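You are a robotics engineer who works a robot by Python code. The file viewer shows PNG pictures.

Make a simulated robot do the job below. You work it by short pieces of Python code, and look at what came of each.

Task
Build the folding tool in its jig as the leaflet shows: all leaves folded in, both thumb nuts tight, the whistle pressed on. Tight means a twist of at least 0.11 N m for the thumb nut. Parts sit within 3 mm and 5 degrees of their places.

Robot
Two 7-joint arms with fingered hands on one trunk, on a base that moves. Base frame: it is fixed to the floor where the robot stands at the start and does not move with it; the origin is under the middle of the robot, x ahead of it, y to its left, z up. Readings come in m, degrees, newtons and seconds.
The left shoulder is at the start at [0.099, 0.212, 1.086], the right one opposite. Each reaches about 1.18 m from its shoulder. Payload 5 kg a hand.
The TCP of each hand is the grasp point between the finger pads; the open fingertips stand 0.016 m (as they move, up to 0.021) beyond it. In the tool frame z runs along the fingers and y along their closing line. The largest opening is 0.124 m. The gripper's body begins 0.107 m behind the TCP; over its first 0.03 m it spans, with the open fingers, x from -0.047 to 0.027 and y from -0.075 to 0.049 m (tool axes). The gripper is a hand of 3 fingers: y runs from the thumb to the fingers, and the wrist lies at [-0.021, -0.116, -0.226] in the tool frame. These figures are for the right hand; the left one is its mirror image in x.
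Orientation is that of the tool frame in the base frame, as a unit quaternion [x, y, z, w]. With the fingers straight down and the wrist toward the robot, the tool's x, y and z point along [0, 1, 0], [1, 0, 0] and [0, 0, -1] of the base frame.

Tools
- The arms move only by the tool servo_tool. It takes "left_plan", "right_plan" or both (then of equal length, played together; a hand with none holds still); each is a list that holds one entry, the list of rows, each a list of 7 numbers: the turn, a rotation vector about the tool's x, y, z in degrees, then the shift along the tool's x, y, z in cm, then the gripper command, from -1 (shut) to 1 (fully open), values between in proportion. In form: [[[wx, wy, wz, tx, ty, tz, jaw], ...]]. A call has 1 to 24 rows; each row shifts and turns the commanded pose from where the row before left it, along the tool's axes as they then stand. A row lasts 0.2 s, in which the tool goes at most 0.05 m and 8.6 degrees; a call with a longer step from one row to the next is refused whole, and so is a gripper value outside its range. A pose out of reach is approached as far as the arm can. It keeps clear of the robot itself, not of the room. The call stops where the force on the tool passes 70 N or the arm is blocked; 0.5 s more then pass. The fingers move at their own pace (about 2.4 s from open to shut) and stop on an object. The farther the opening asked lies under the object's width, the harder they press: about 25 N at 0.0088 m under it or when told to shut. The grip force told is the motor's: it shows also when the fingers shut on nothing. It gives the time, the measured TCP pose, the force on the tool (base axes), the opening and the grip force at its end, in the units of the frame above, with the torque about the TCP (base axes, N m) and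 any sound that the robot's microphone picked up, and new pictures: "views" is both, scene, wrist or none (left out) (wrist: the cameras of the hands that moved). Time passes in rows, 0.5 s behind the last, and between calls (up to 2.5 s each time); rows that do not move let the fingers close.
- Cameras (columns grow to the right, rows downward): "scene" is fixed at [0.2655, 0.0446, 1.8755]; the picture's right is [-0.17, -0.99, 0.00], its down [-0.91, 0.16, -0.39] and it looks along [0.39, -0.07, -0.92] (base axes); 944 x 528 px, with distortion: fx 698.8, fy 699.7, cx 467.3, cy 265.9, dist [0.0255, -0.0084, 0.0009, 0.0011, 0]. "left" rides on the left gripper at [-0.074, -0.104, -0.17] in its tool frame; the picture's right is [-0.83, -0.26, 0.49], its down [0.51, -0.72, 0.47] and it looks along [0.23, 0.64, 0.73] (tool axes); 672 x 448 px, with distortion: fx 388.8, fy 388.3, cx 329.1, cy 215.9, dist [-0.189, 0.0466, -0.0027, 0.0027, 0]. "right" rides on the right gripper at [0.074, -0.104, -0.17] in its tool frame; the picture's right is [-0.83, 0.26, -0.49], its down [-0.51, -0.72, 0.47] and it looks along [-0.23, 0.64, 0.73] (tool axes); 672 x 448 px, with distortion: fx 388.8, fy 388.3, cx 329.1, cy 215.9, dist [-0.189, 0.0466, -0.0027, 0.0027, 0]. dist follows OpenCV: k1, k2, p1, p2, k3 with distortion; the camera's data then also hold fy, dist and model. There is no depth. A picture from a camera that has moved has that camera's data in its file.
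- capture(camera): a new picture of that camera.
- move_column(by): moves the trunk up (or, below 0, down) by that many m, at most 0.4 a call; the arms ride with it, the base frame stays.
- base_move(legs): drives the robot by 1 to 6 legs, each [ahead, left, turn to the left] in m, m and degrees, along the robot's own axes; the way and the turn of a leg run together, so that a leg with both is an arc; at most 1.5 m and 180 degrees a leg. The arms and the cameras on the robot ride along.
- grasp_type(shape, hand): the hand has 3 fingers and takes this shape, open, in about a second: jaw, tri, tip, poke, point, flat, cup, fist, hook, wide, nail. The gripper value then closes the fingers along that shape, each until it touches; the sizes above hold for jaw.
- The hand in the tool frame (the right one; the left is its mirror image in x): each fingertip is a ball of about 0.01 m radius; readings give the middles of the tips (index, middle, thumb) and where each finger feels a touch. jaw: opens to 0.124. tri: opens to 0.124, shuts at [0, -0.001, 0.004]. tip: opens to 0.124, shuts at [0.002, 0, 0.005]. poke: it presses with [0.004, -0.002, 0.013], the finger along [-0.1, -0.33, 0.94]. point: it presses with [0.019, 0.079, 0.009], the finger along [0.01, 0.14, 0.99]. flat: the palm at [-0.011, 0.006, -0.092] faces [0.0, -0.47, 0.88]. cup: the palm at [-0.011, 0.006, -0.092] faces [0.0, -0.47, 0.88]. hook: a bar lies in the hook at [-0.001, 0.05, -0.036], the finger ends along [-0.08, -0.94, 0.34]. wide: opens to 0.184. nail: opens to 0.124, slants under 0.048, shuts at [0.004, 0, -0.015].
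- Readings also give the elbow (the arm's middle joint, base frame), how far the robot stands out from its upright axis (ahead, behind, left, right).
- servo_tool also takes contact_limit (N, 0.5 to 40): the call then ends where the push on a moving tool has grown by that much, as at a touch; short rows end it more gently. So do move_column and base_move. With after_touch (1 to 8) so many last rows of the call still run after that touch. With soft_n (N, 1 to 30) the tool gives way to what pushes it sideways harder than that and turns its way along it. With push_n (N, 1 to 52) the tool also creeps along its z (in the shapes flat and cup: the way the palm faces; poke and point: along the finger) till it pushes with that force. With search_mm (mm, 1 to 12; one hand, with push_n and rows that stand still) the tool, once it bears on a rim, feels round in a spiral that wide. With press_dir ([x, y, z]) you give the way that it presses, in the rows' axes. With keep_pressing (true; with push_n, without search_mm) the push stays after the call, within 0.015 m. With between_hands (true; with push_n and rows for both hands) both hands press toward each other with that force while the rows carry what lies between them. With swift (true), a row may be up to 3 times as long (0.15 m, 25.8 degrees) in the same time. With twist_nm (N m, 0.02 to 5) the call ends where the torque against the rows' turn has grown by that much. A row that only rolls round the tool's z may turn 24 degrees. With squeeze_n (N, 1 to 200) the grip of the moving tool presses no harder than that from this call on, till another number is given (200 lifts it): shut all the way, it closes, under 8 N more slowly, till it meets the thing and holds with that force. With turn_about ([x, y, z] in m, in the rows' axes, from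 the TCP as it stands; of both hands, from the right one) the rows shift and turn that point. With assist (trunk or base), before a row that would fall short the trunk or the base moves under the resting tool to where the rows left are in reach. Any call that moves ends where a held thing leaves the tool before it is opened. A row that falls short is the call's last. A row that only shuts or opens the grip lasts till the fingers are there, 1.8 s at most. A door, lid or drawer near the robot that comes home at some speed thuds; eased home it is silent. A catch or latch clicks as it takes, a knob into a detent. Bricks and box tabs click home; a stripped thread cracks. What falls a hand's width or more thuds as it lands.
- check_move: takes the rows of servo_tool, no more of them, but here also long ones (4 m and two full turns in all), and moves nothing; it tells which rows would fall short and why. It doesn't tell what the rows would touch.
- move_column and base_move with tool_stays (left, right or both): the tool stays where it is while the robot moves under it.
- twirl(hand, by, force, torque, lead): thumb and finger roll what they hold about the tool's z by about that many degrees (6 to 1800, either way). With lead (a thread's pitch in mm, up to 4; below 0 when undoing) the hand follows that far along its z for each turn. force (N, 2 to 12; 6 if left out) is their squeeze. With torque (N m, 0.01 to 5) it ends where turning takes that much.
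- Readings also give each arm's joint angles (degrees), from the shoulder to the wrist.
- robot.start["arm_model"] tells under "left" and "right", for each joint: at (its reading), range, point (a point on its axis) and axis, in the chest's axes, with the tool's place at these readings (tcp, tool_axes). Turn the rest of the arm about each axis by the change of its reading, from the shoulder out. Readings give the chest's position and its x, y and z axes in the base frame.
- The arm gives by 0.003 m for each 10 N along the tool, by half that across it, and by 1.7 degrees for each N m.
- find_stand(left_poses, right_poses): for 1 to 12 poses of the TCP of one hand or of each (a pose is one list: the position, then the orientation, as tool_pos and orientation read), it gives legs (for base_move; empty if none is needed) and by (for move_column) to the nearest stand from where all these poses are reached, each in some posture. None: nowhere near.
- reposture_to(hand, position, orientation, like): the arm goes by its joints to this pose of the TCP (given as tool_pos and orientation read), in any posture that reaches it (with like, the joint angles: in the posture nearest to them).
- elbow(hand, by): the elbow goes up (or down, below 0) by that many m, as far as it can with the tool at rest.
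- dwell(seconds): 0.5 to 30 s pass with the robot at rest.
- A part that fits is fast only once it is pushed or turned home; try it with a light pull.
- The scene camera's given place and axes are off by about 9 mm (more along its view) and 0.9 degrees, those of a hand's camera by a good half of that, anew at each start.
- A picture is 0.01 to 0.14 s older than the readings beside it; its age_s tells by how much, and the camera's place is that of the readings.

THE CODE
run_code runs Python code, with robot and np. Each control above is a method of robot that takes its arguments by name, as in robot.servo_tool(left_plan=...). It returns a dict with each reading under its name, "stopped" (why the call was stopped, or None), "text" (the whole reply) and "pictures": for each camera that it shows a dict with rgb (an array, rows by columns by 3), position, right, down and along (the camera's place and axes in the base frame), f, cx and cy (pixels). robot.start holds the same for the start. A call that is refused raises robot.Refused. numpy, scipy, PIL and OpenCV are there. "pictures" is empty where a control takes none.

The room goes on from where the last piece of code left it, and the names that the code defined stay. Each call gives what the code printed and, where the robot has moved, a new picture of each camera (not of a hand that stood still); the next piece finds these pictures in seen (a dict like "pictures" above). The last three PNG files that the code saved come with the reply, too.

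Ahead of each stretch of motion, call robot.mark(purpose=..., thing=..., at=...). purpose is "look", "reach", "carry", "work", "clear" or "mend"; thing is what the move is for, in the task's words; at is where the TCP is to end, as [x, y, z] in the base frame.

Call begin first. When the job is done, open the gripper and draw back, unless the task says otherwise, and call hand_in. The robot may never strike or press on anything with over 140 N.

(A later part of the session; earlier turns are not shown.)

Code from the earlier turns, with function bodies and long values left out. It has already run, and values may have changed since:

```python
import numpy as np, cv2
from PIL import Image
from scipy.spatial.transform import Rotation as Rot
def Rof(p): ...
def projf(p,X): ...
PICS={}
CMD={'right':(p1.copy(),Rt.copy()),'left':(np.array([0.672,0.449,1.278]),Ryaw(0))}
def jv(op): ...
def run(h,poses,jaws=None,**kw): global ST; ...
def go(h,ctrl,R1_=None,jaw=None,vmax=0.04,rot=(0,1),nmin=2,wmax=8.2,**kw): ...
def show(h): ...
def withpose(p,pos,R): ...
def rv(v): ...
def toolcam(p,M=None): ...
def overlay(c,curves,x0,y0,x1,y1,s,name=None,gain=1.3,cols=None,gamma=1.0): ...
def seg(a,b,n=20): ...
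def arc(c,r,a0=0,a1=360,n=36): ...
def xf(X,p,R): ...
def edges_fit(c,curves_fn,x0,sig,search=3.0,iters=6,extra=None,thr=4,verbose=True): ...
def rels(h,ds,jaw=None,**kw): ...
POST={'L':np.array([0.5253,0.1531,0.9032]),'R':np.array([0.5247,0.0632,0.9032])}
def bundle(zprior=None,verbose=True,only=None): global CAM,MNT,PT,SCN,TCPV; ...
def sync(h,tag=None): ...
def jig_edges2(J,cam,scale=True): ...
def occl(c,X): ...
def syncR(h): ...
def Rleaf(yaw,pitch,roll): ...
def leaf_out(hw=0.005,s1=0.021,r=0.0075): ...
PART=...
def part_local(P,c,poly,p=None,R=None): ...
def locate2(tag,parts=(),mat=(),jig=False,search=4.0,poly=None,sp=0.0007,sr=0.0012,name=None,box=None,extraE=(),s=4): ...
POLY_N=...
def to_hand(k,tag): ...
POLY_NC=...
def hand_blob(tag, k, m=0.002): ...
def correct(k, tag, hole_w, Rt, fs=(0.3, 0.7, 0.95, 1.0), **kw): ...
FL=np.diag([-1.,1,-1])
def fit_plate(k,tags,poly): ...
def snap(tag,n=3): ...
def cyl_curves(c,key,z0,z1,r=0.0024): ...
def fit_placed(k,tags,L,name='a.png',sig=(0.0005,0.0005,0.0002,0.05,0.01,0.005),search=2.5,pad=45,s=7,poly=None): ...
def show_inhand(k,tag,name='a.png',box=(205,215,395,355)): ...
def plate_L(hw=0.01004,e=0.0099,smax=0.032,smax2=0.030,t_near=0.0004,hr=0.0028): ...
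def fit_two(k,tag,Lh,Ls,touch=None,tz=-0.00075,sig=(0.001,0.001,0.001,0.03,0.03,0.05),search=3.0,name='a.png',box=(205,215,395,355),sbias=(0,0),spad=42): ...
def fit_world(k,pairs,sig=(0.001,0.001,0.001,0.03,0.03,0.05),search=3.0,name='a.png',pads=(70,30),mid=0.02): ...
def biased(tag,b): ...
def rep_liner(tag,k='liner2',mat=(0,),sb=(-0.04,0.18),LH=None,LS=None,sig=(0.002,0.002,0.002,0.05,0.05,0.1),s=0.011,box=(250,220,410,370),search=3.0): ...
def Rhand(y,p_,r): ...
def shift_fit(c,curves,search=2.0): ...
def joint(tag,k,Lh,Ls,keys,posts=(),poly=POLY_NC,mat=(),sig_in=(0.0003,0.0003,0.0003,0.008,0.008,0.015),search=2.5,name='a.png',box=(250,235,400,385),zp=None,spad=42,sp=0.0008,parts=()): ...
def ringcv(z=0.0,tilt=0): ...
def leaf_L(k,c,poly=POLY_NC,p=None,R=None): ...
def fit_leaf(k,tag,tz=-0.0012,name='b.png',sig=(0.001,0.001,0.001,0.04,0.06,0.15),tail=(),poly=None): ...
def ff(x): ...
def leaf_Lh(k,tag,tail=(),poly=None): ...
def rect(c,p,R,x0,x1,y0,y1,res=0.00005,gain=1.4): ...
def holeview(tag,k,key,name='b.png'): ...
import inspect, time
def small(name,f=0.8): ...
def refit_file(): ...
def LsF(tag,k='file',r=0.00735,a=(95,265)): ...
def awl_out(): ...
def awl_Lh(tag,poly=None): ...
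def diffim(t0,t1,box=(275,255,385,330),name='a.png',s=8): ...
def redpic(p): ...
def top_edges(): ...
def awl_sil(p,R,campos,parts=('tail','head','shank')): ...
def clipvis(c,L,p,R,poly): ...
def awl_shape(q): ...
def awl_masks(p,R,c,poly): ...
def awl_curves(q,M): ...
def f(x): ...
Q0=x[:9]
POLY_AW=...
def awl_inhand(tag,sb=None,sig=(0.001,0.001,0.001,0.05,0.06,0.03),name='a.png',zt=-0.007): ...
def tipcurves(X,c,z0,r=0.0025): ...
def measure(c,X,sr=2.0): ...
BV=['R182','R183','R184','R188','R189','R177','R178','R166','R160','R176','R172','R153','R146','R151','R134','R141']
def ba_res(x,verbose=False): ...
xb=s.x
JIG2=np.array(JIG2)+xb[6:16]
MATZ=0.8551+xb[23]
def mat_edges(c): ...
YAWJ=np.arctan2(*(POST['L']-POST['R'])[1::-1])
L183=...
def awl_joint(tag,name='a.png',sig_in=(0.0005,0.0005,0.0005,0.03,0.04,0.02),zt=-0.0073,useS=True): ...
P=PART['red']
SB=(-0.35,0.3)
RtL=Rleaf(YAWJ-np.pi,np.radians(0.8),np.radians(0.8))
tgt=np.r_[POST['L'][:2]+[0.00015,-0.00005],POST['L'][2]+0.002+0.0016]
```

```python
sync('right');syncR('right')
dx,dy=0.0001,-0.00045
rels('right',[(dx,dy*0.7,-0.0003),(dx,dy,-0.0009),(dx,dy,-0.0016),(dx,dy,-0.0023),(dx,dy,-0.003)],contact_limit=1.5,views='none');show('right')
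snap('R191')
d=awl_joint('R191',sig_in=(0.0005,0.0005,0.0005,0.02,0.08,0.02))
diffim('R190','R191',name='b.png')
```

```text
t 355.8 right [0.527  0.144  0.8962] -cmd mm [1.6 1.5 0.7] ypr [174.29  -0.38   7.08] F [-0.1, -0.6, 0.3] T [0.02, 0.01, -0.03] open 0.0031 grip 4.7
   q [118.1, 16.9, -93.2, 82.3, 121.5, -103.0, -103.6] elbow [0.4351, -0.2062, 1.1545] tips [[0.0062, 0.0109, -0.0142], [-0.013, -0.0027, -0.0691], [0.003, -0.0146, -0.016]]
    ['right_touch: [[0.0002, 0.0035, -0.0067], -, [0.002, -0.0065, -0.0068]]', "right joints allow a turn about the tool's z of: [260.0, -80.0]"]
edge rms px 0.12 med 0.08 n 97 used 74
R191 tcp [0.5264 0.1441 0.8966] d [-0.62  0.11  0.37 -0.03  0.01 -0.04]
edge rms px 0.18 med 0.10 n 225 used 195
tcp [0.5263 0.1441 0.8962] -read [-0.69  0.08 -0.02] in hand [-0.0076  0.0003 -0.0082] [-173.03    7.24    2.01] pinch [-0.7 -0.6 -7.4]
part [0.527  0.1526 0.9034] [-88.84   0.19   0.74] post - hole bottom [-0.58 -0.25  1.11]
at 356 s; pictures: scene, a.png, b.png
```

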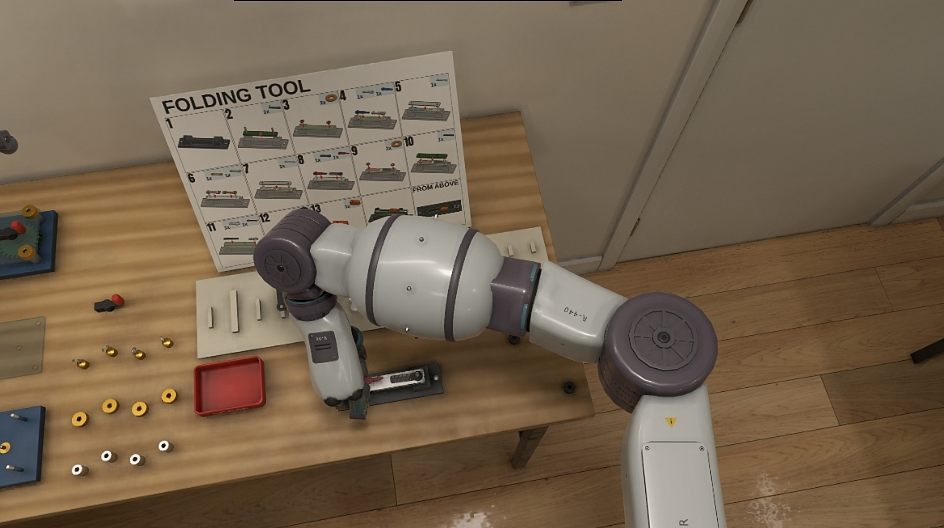

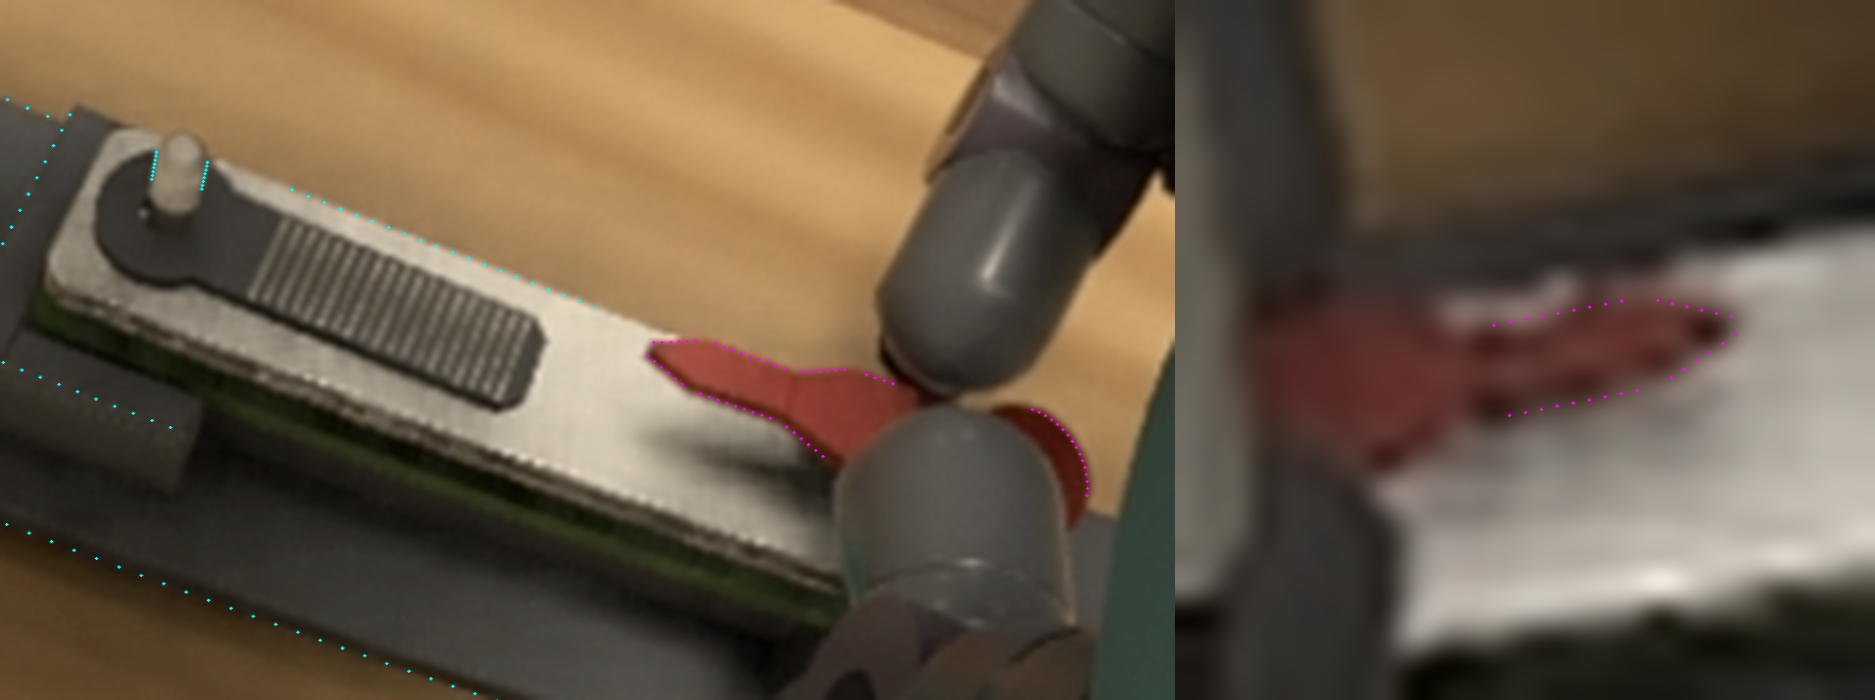

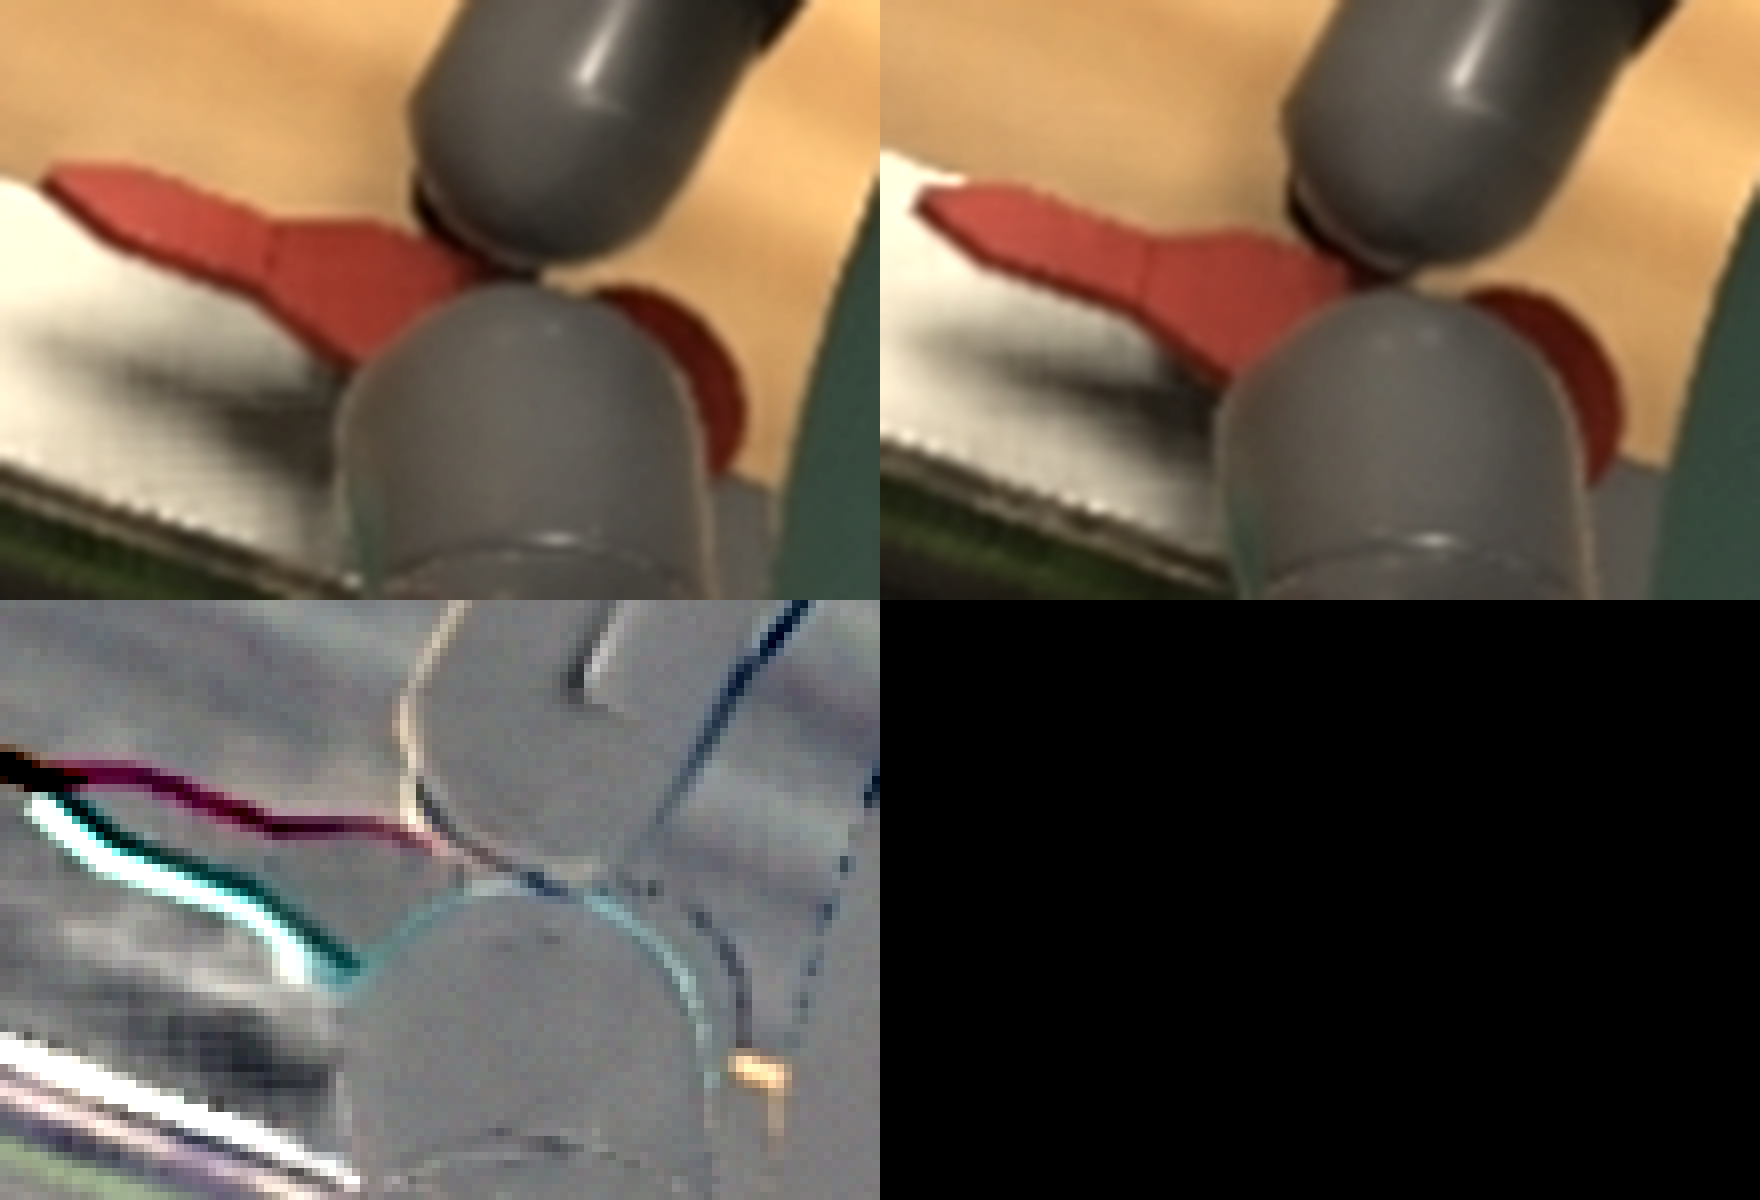

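```python
sync('right');syncR('right')
dx,dy=-0.0005,-0.0002
rels('right',[(dx*0.7,dy*0.7,-0.0003),(dx,dy,-0.001),(dx,dy,-0.002),(dx,dy,-0.003),(dx,dy,-0.004)],contact_limit=1.8,views='none');show('right')
snap('R192')
d=awl_joint('R192',sig_in=(0.0005,0.0005,0.0005,0.02,0.08,0.02))
diffim('R191','R192',name='b.png')
```

```text
t 357.2 right [0.5261 0.1433 0.8915] -cmd mm [-0.4 -0.5 -0.7] ypr [174.29  -0.38   7.08] F [0.6, -0.9, -0.4] T [0.01, 0.0, 0.0] open 0.0031 grip 5.1
   q [118.8, 16.9, -94.2, 82.5, 122.0, -102.3, -104.0] elbow [0.4338, -0.2039, 1.1522] tips [[0.0062, 0.0109, -0.0142], [-0.013, -0.0027, -0.0691], [0.0018, -0.0144, -0.0167]]
    ['right_touch: [[0.0005, 0.0044, -0.0057], -, [0.0008, -0.0065, -0.0058]]', "right joints allow a turn about the tool's z of: [260.0, -80.0]"]
edge rms px 0.11 med 0.09 n 97 used 74
R192 tcp [0.5257 0.144  0.8916] d [-0.38  0.66  0.13 -0.02  0.   -0.03]
edge rms px 0.17 med 0.11 n 227 used 199
tcp [0.5256 0.1439 0.8912] -read [-0.47  0.56 -0.33] in hand [-0.0077  0.0001 -0.0083] [-172.9     7.03    1.31] pinch [-0.8 -0.8 -7.4]
part [0.5265 0.1525 0.8985] [-88.71   0.02   0.02] post - hole bottom [-0.05 -0.09  6.08]
at 357 s; pictures: scene, right, a.png, b.png
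```

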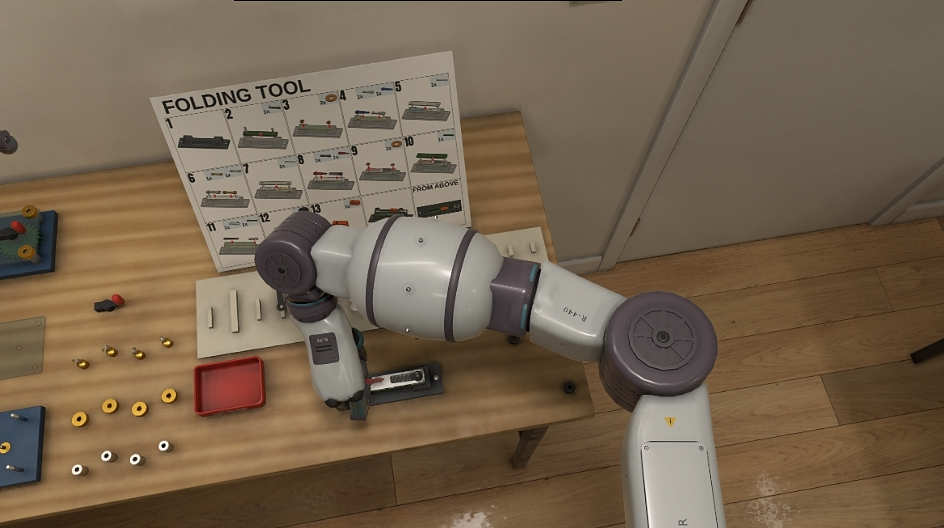

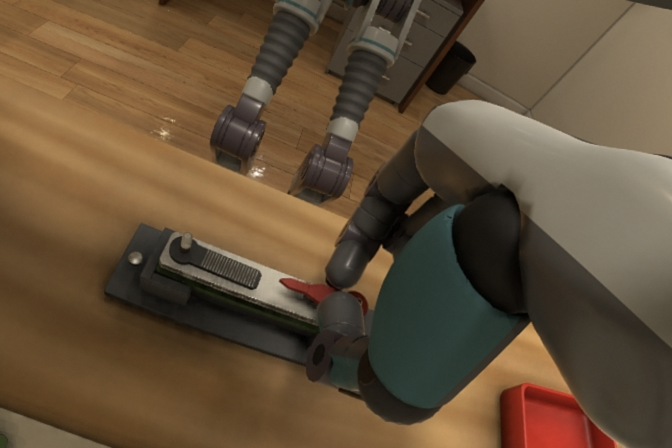

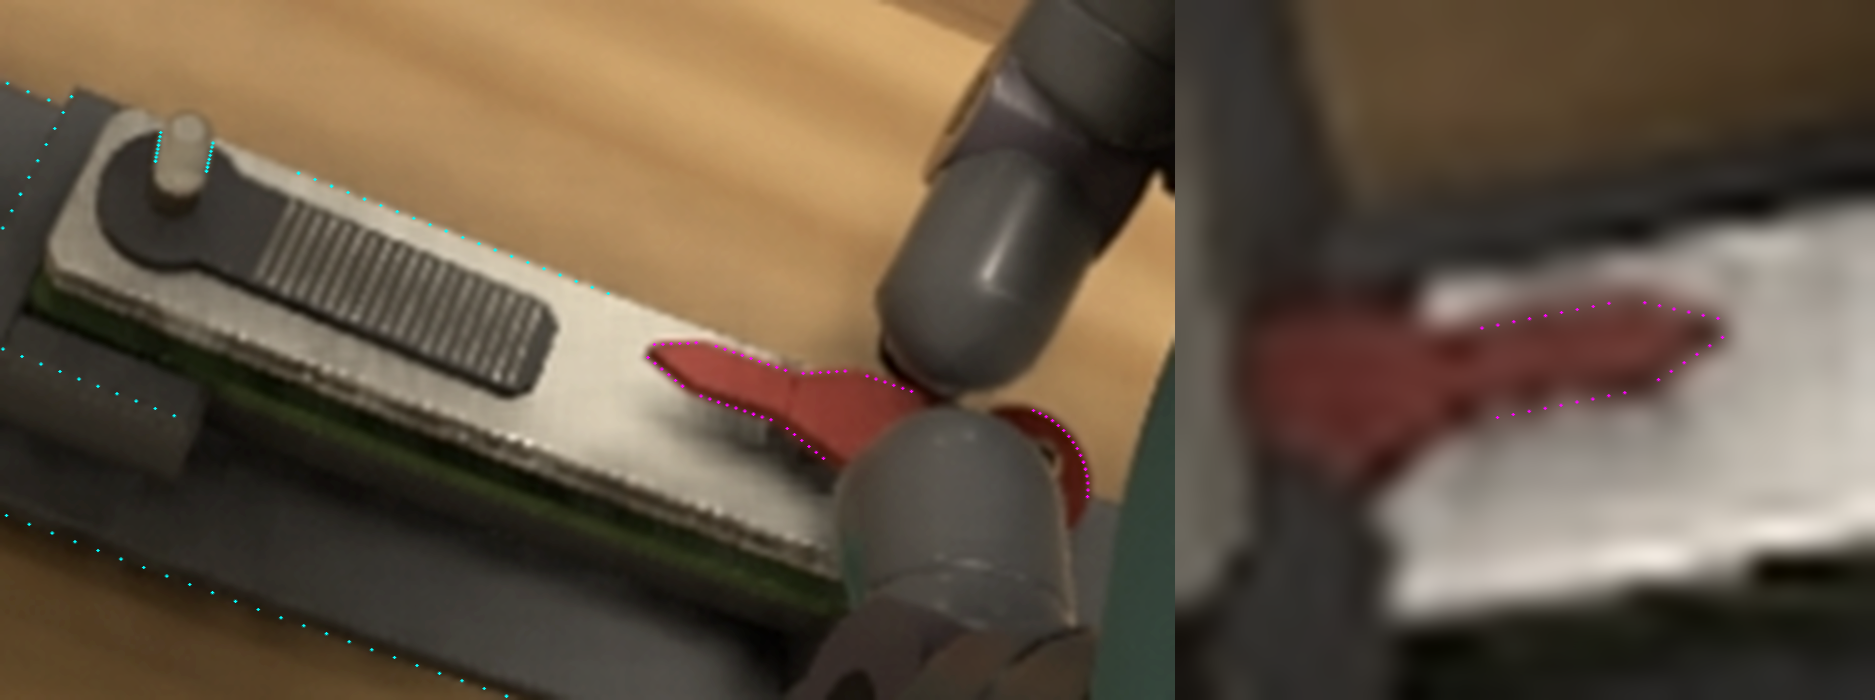

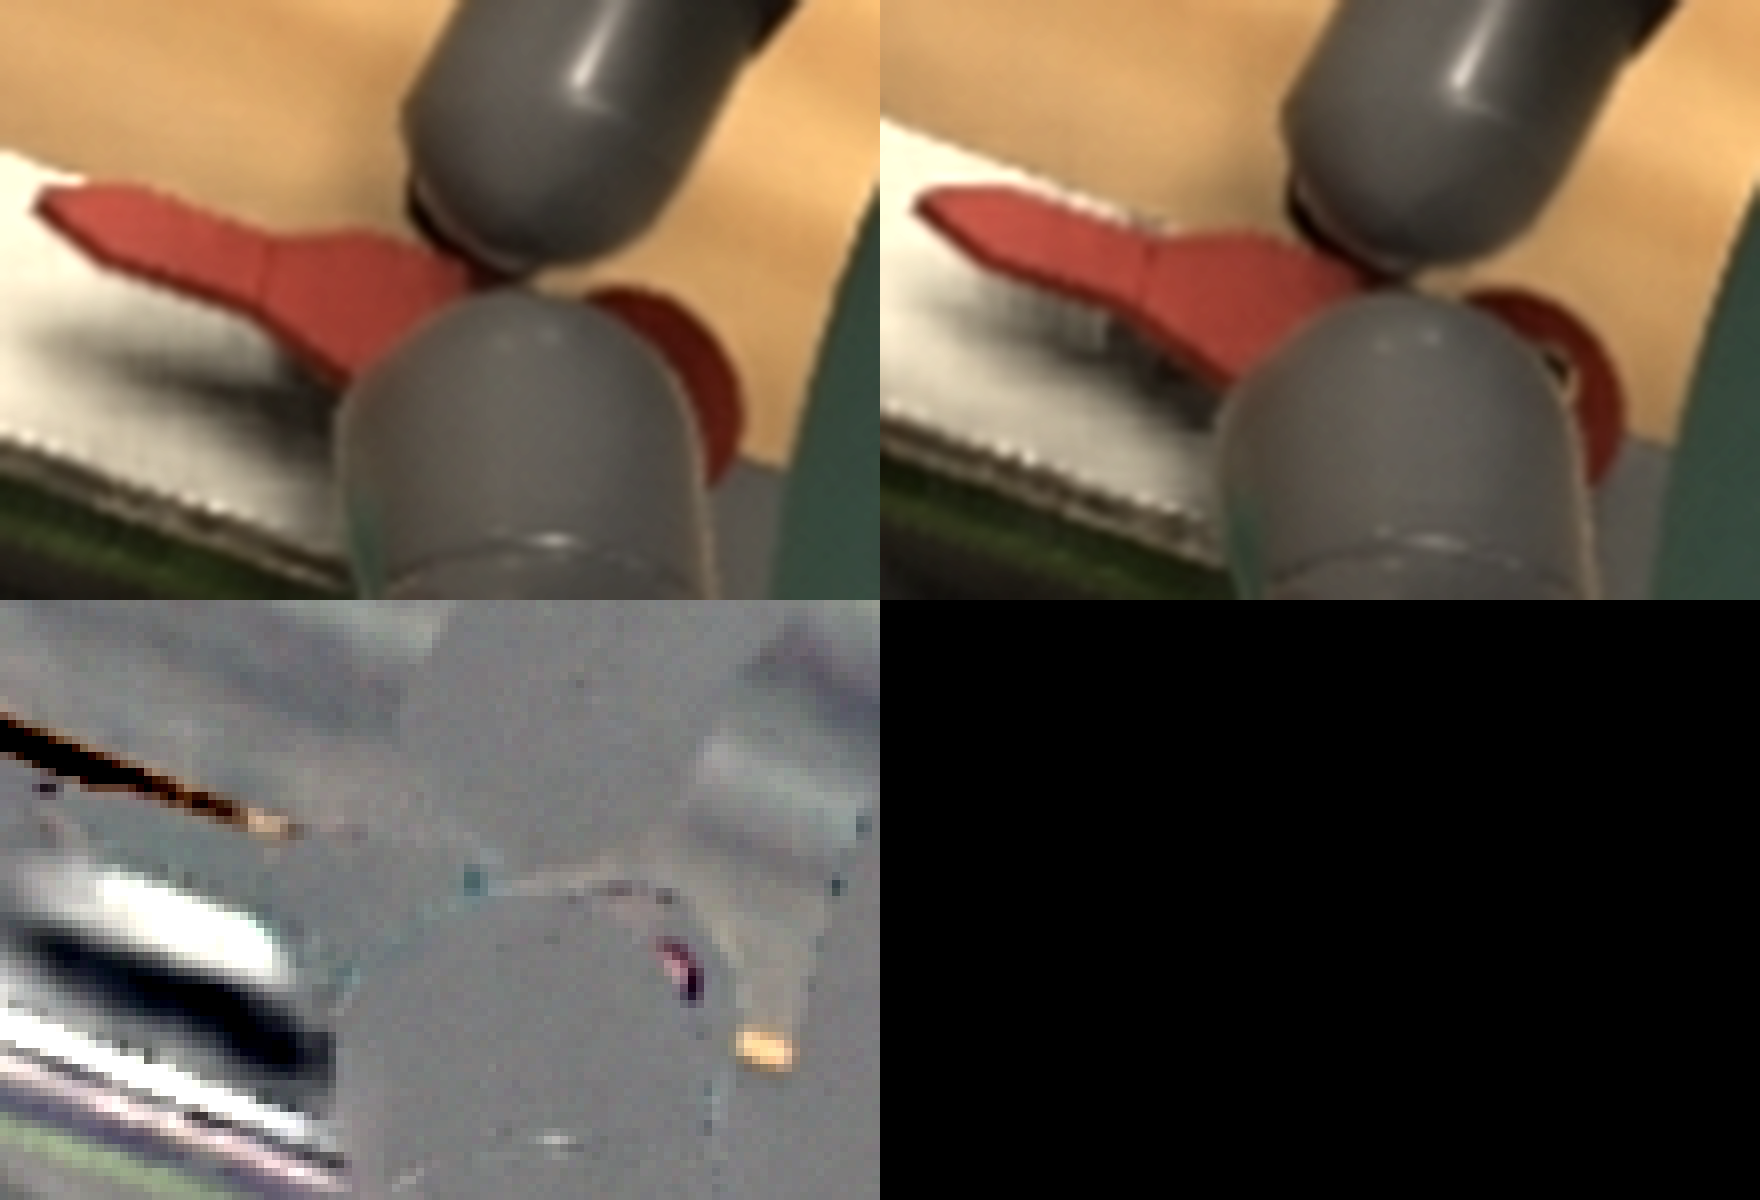

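```python
P=PART['red'];tp,tR=TCPV['R192'];Rw=tR@P['tR'];STACKZ=0.8859
Rt=Rleaf(YAWJ-np.pi,np.radians(0.3),0)
tgt=np.r_[POST['L'][:2],STACKZ+0.002-0.0003]
h0=tp+tR@P['tp'];w=Rot.from_matrix(Rt@Rw.T).as_rotvec();CMD['right']=(tp.copy(),tR.copy());poses=[CMD['right']]
for f in (0.06,0.16,0.29,0.43,0.57,0.70,0.81,0.9,0.96,1.0):
    g=min(1,f*1.6);R=rv(w*g)@tR;poses.append((h0+(tgt-h0)*[g,g,f]-R@P['tp'],R))
run('right',poses,contact_limit=2.5,views='none');show('right')
snap('R193')
d=awl_joint('R193',sig_in=(0.0005,0.0005,0.0005,0.02,0.08,0.02))
```

```text
t 359.7 right [0.5263 0.1428 0.8824] -cmd mm [ 1. -1.  2.] ypr [172.81  -0.49   7.67] F [-0.4, 1.1, -0.1] T [-0.02, 0.0, 0.0] open 0.0039 grip 5.0
   q [118.0, 16.9, -94.4, 82.0, 121.5, -101.7, -103.1] elbow [0.4338, -0.2045, 1.1467] tips [[0.0062, 0.0109, -0.0142], [-0.0112, -0.0037, -0.069], [0.0029, -0.0127, -0.0174]]
    ['right_touch: [[0.0002, 0.0047, -0.0066], -, [-0.0009, -0.0054, -0.006]]', "right joints allow a turn about the tool's z of: [260.0, -80.0]"]
edge rms px 0.11 med 0.09 n 95 used 75
R193 tcp [0.5261 0.1433 0.8819] d [-0.18  0.46 -0.51  0.01 -0.01  0.03]
edge rms px 0.16 med 0.11 n 225 used 196
tcp [0.5262 0.1433 0.8822] -read [-0.11  0.52 -0.24] in hand [-0.0083  0.0011 -0.0086] [-172.98    8.7     1.66] pinch [-1.4  0.2 -7.6]
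part [0.5264 0.1528 0.8896] [-90.22   1.16   0.26] post - hole bottom [ 0.04 -0.42 14.91]
at 360 s; pictures: scene, right, a.png
```

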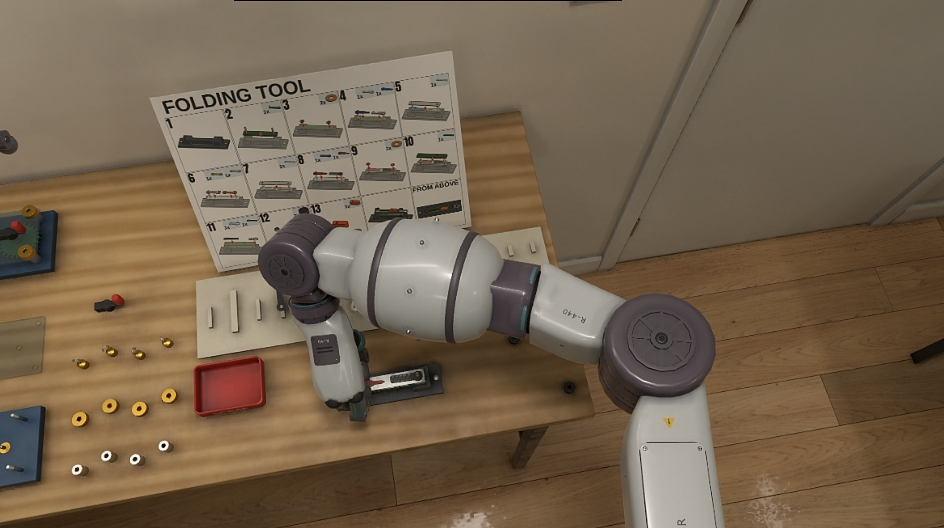

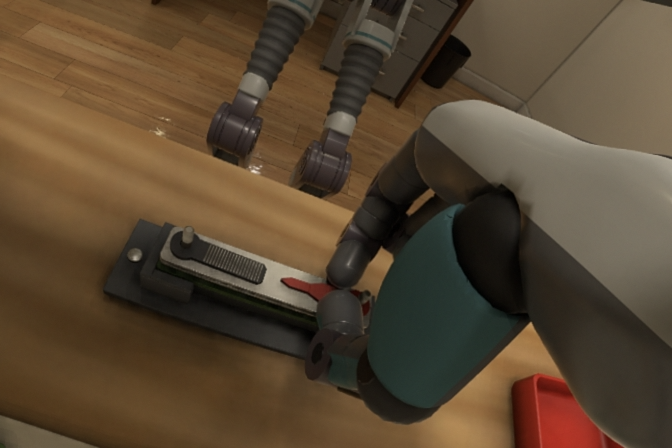

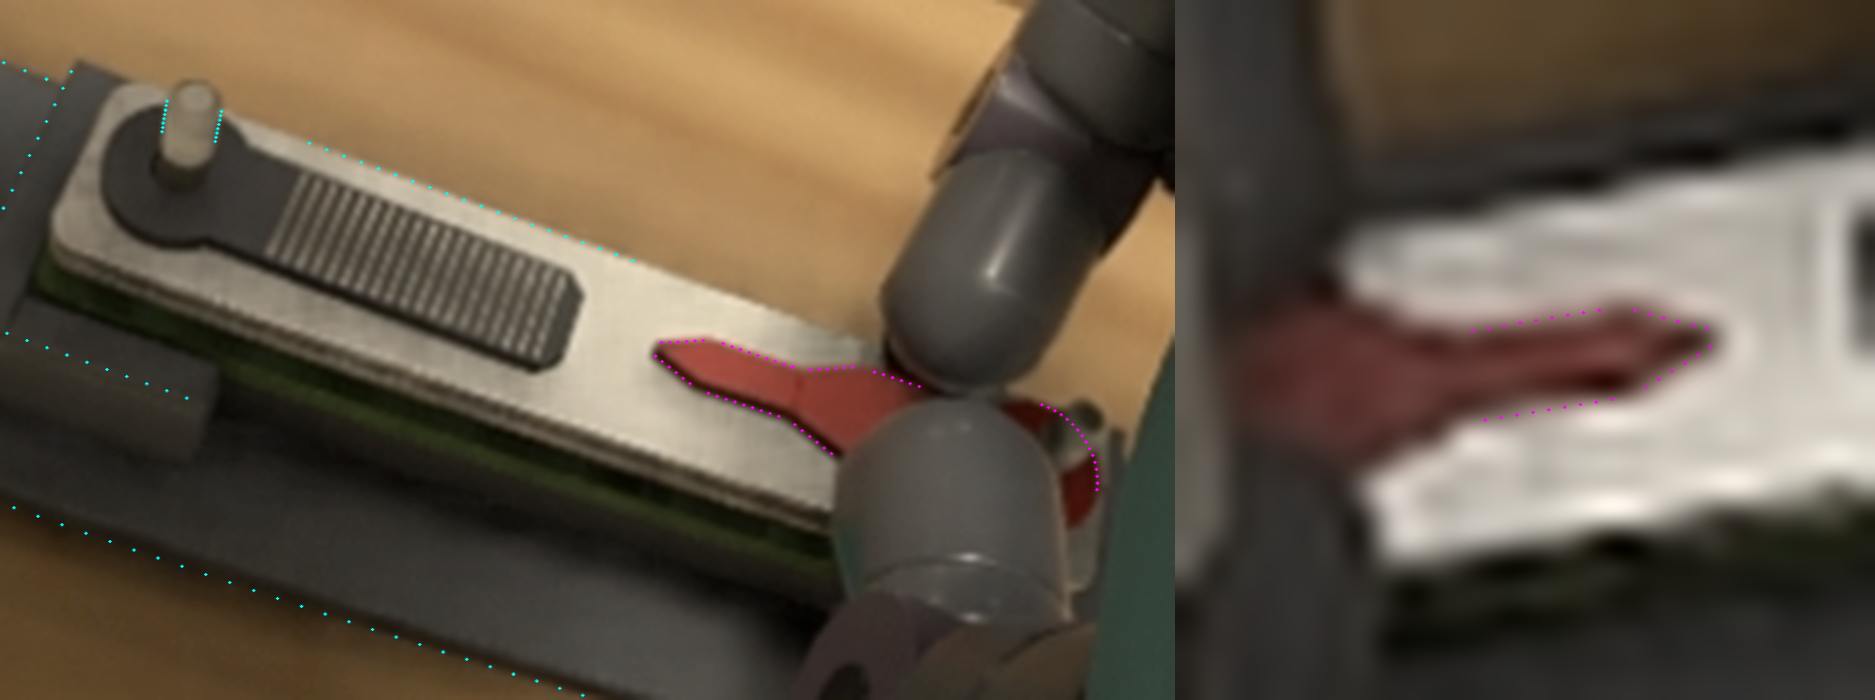

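```python
sync('right');syncR('right')
rels('right',[(0,0,-0.0005),(0,0,-0.001),(0,0,-0.0015)],contact_limit=2,views='none');show('right')
sync('right');syncR('right')
robot.mark(purpose='clear',thing='awl leaf',at=[float(v) for v in CMD['right'][0]+[0,0,0.038]])
rels('right',[(0,0,0)],jv(0.012),views='none')
rels('right',[(0,0,z) for z in (0.004,0.014,0.027,0.038)],views='none');show('right')
snap('R194')
tp,tR,E=locate2('R194',(),mat=(),jig=True,poly=POLY_N,search=4.5)
pw,Rw=np.r_[POST['L'][:2],STACKZ+0.002],Rleaf(YAWJ-np.pi,0,0)
Image.fromarray(np.vstack([rect(CAM['R194'],pw,Rw,-0.014,0.104,-0.014,0.014,res=0.00007),rect(biased('SR194',SB),pw,Rw,-0.014,0.104,-0.014,0.014,res=0.00007,gain=1)])).save('a.png')
```

```text
!! stopped in row 3 (right hand): the force on the tool changed by as much as was asked; the commanded pose now lies on the row's line, as far along as the tool got []
t 361.2 right [0.5248 0.1416 0.8808] -cmd mm [-1.5 -1.2 -0.1] ypr [172.81  -0.49   7.67] F [-1.2, -0.4, 0.2] T [-0.02, -0.03, -0.01] open 0.0036 grip 4.7
   q [117.9, 17.0, -94.3, 82.1, 121.4, -101.7, -103.0] elbow [0.4305, -0.202, 1.1493] tips [[0.0056, 0.011, -0.0153], [-0.0112, -0.0037, -0.069], [0.0029, -0.0127, -0.0174]]
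    ['right_touch: [[0.0002, 0.0043, -0.0077], -, [0.0019, -0.0063, -0.0073]]', "right joints allow a turn about the tool's z of: [260.0, -80.0]", "stopped in row 3 (right hand): the force on the tool changed by as much as was asked; the commanded pose now lies on the row's line, as far along as the tool got"]
t 363.5 right [0.527  0.1429 0.9182] -cmd mm [ 2.2  1.3 -0.6] ypr [172.81  -0.49   7.67] F [0.6, -0.3, -0.3] T [-0.01, 0.0, 0.01] open 0.0128 grip 0.0
   q [119.5, 17.2, -92.1, 82.6, 123.0, -104.0, -101.4] elbow [0.4318, -0.2069, 1.1625] tips [[0.005, 0.0159, -0.015], [-0.0113, -0.0041, -0.0573], [0.0029, -0.0169, -0.0167]]
    ["right joints allow a turn about the tool's z of: [260.0, -80.0]"]
edge rms px 0.11 med 0.08 n 99 used 79
R194 tcp [0.5267 0.1431 0.9179] d [-0.28  0.17 -0.34  0.01 -0.    0.  ]
at 364 s; pictures: scene, right, a.png
```

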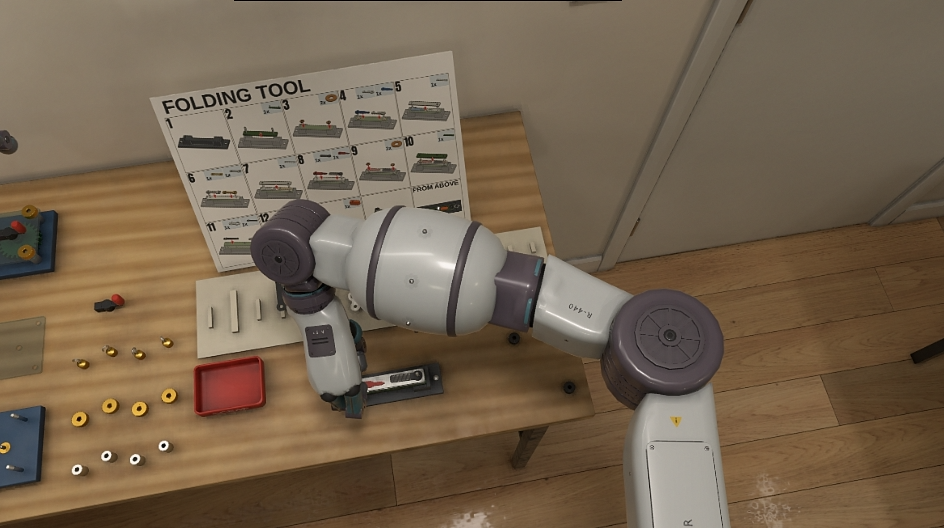

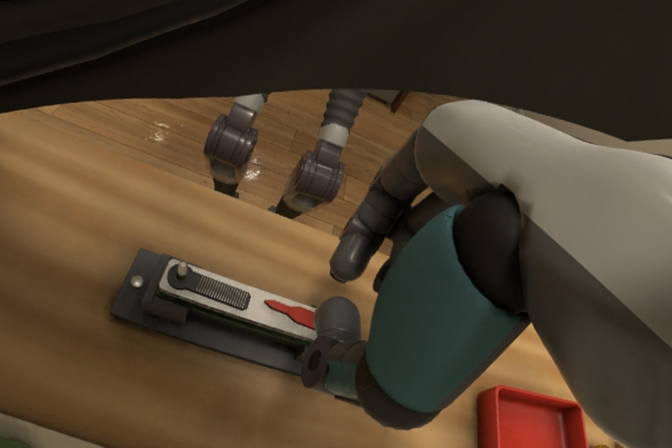

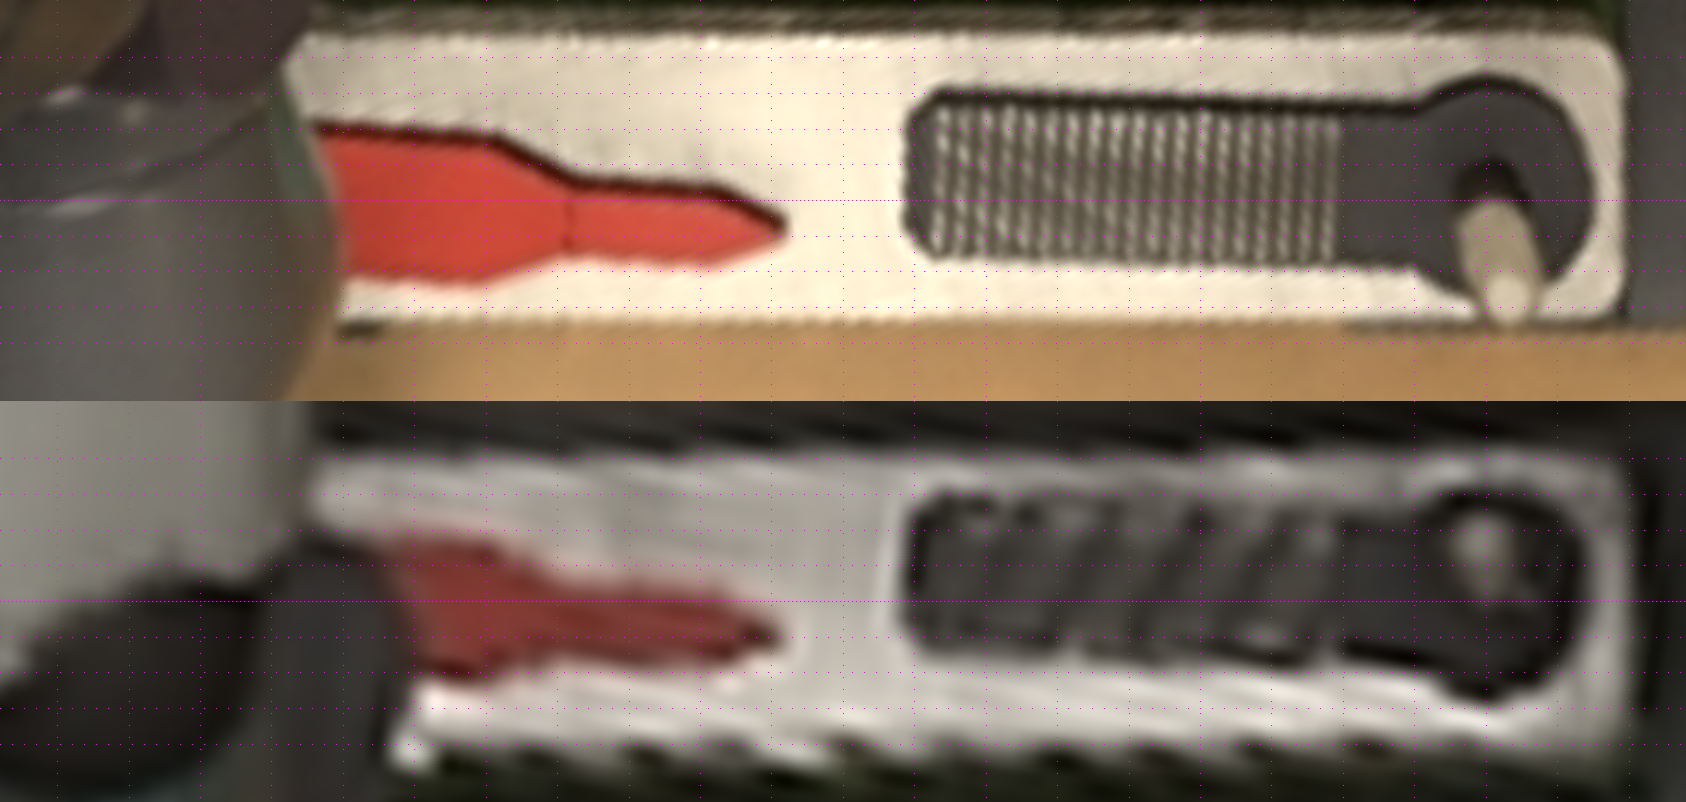

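```python
P=PART['red'];P['p']=np.r_[POST['L'][:2],STACKZ+0.002];P['R']=Rleaf(YAWJ-np.pi-np.radians(3),0,0)
c=redpic(CAM['R194'])
for i in range(2): fit_world('red',[(c,awl_curves(Q0,awl_masks(P['p'],P['R'],c,POLY_N)))],sig=(0.0005,0.0005,0.0001,0.03,0.001,0.001),pads=(42,22),mid=0.017,name='b.png')
Pf=PART['file'];Pf['p']=np.r_[POST['R'][:2],STACKZ+0.002];Pf['R']=Rleaf(YAWJ-np.radians(1.5),0,0);Pf['t']=0.002;Pf['out']=leaf_out(0.0054,0.037,0.0075);Pf['holes']=[]
fit_world('file',[(t,part_local(Pf,CAM[t],POLY_N)) for t in ('R194','R183')],sig=(0.0005,0.0005,0.0003,0.03,0.001,0.001),pads=(70,22),mid=0.017,name='a.png')
Pl=PART['liner1'];L194=[seg([0.078,0.0099,0],[0.010,0.0099,0],30),seg([-0.006,-0.0099,0],[0.075,-0.0099,0],30),seg([-0.0099,0.006,0],[-0.0099,-0.006,0],8)]
fit_world('liner1',[('R194',L194)],sig=(0.001,0.001,0.0001,0.01,0.001,0.001),name=None)
print(np.degrees(YAWJ),90+np.degrees(JIG2[2]))
```

```text
edge rms px 0.22 med 0.21 n 61 used 61
red [0.5266 0.1529 0.8879] ypr [-94.2   0.    0. ]
edge rms px 0.22 med 0.20 n 59 used 59
red [0.5266 0.1529 0.8879] ypr [-94.25   0.     0.01]
edge rms px 0.26 med 0.25 n 100 used 94
file [0.5259 0.0621 0.8875] ypr [87.99 -0.   -0.  ]
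edge rms px 0.15 med 0.12 n 68 used 68
liner1 [0.5266 0.0625 0.8859] ypr [89.74  0.04  0.14]
89.60334446244404 89.93173577273649
at 364 s; pictures: b.png, a.png
```

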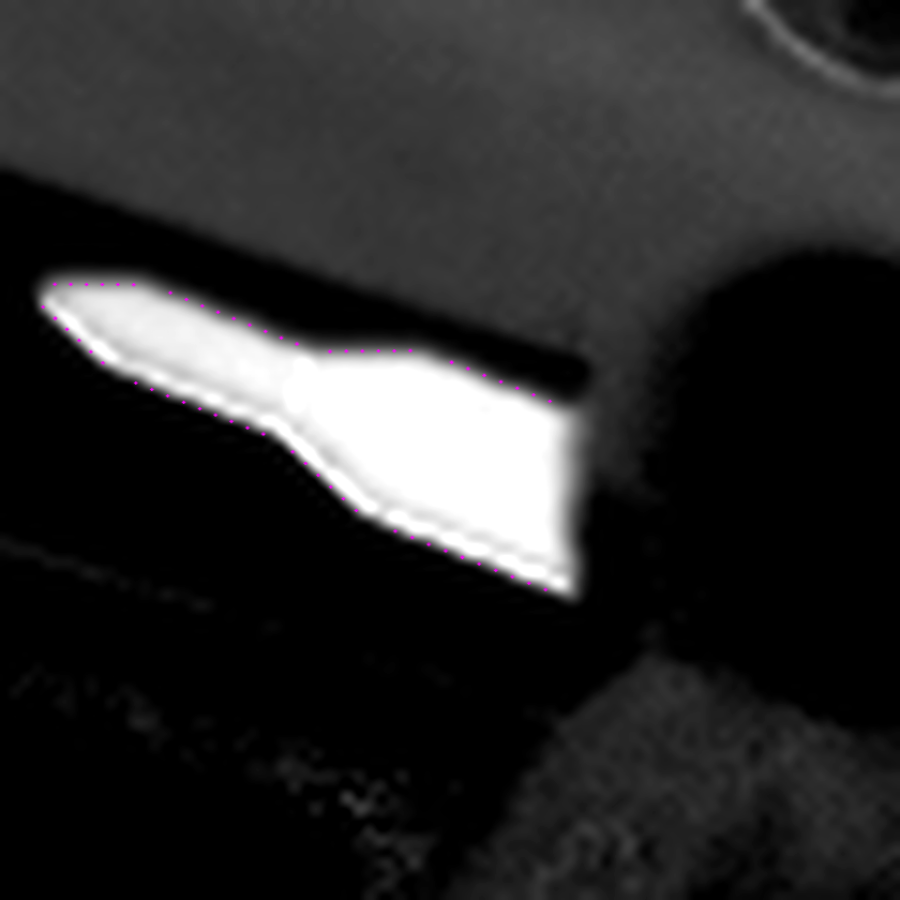

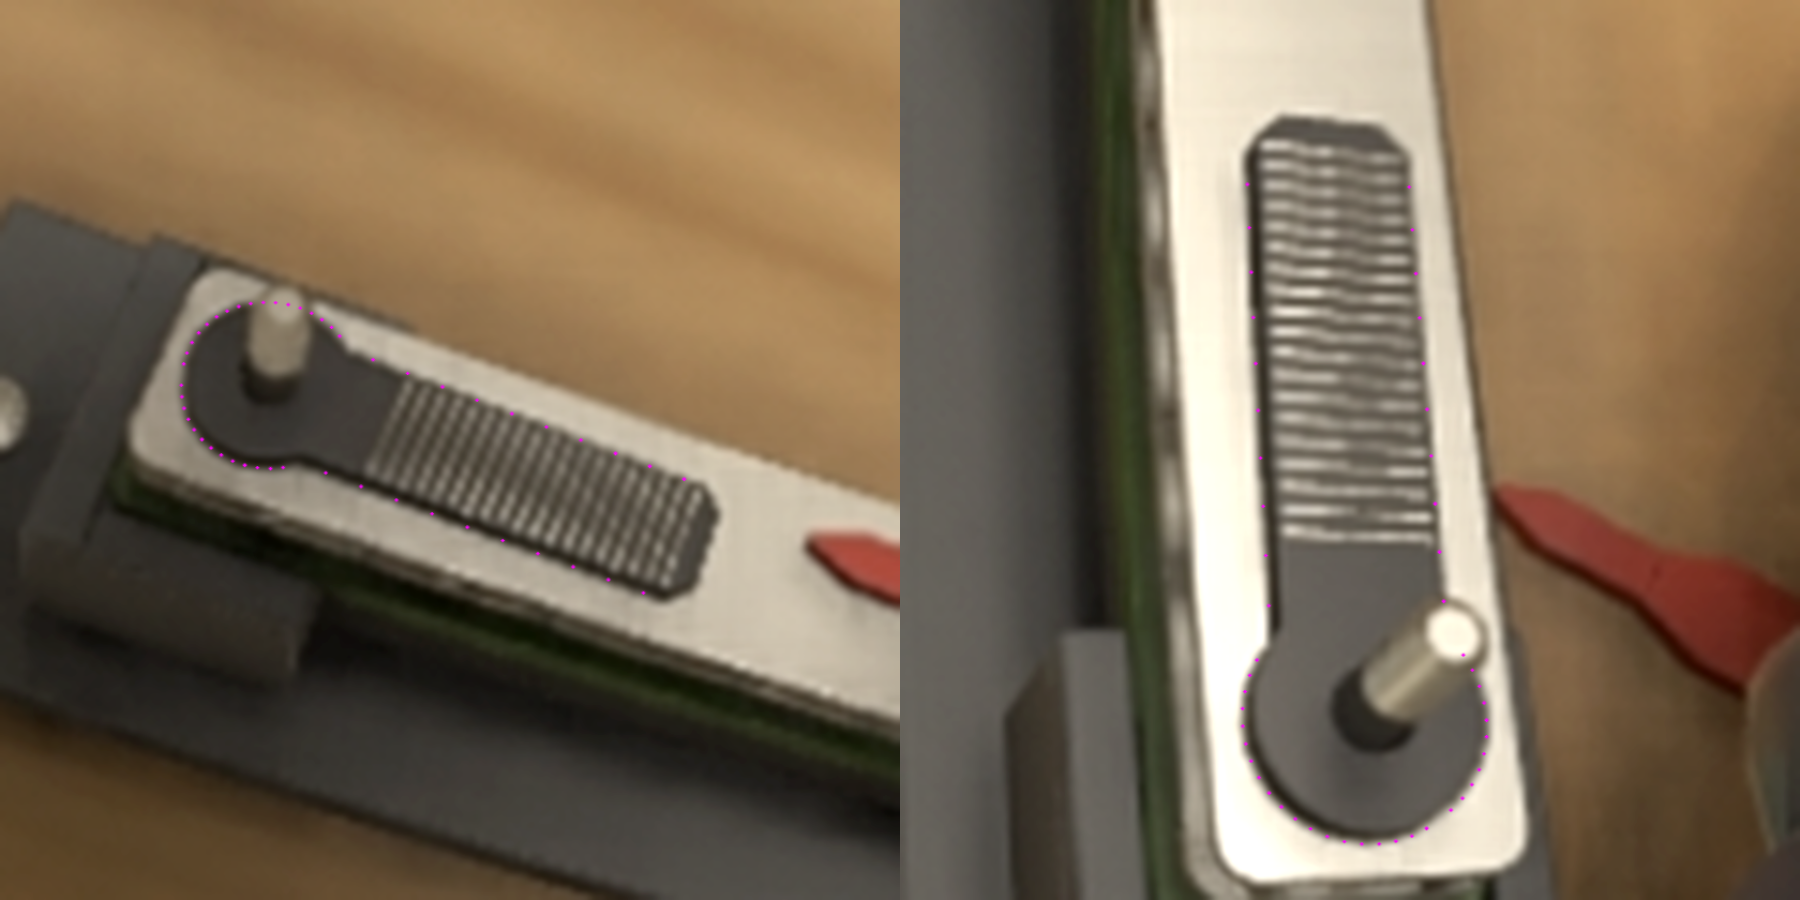

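```python
Rn=Rhand(176,-1,4)
ctr=np.array([0.5266,0.1529,0])+Rleaf(np.radians(-90.2),0,0)@[0.0345,0.0008,0]
pn=np.r_[ctr[:2],STACKZ]-Rn@[0.0045,-0.0003,-0.0052];print(pn)
robot.mark(purpose='mend',thing='awl leaf',at=[float(v) for v in pn])
tp,tR=TCPV['R194'];CMD['right']=(tp.copy(),tR.copy())
go('right',[np.r_[pn[:2],0.912],pn+[0,0,0.003]],Rn,jv(0.009),vmax=0.012,rot=(0,0.7),views='none');show('right')
snap('R195')
tp,tR,E=locate2('R195',(),mat=(),jig=True,poly=POLY_N,search=4.5,name='a.png',box=(200,220,400,360),s=7)
P=PART['red'];to_hand('red','R195');print([np.round((P['tp']+P['tR']@[s,l,-0.002])*1000,1) for s,l in ((0.026,0.0025),(0.026,-0.0025),(0.036,0.0025),(0.036,-0.0025))],tp-pn)
```

```text
[0.5272 0.1225 0.8804]
t 365.1 right [0.5271 0.1227 0.882 ] -cmd mm [-0.1  0.2 -1.4] ypr [175.76  -0.66   4.08] F [0.1, -0.6, -0.3] T [0.01, 0.0, 0.02] open 0.01 grip 0.0
   q [117.2, 20.2, -92.8, 84.6, 120.7, -102.0, -107.4] elbow [0.4232, -0.2321, 1.1428] tips [[0.0054, 0.0154, -0.0147], [-0.0113, -0.0041, -0.0573], [0.003, -0.0164, -0.0168]]
    ["right joints allow a turn about the tool's z of: [260.0, -70.0]"]
edge rms px 0.14 med 0.10 n 89 used 77
R195 tcp [0.526  0.1229 0.8823] d [-1.14  0.21  0.26 -0.01 -0.   -0.03]
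[array([-3.7, -0.9, -3.9]), array([-3.7,  4.1, -3.8]), array([ 6.3, -0.9, -3.2]), array([ 6.3,  4.1, -3.1])] [-0.0012  0.0004  0.0019]
at 365 s; pictures: scene, right, a.png
```

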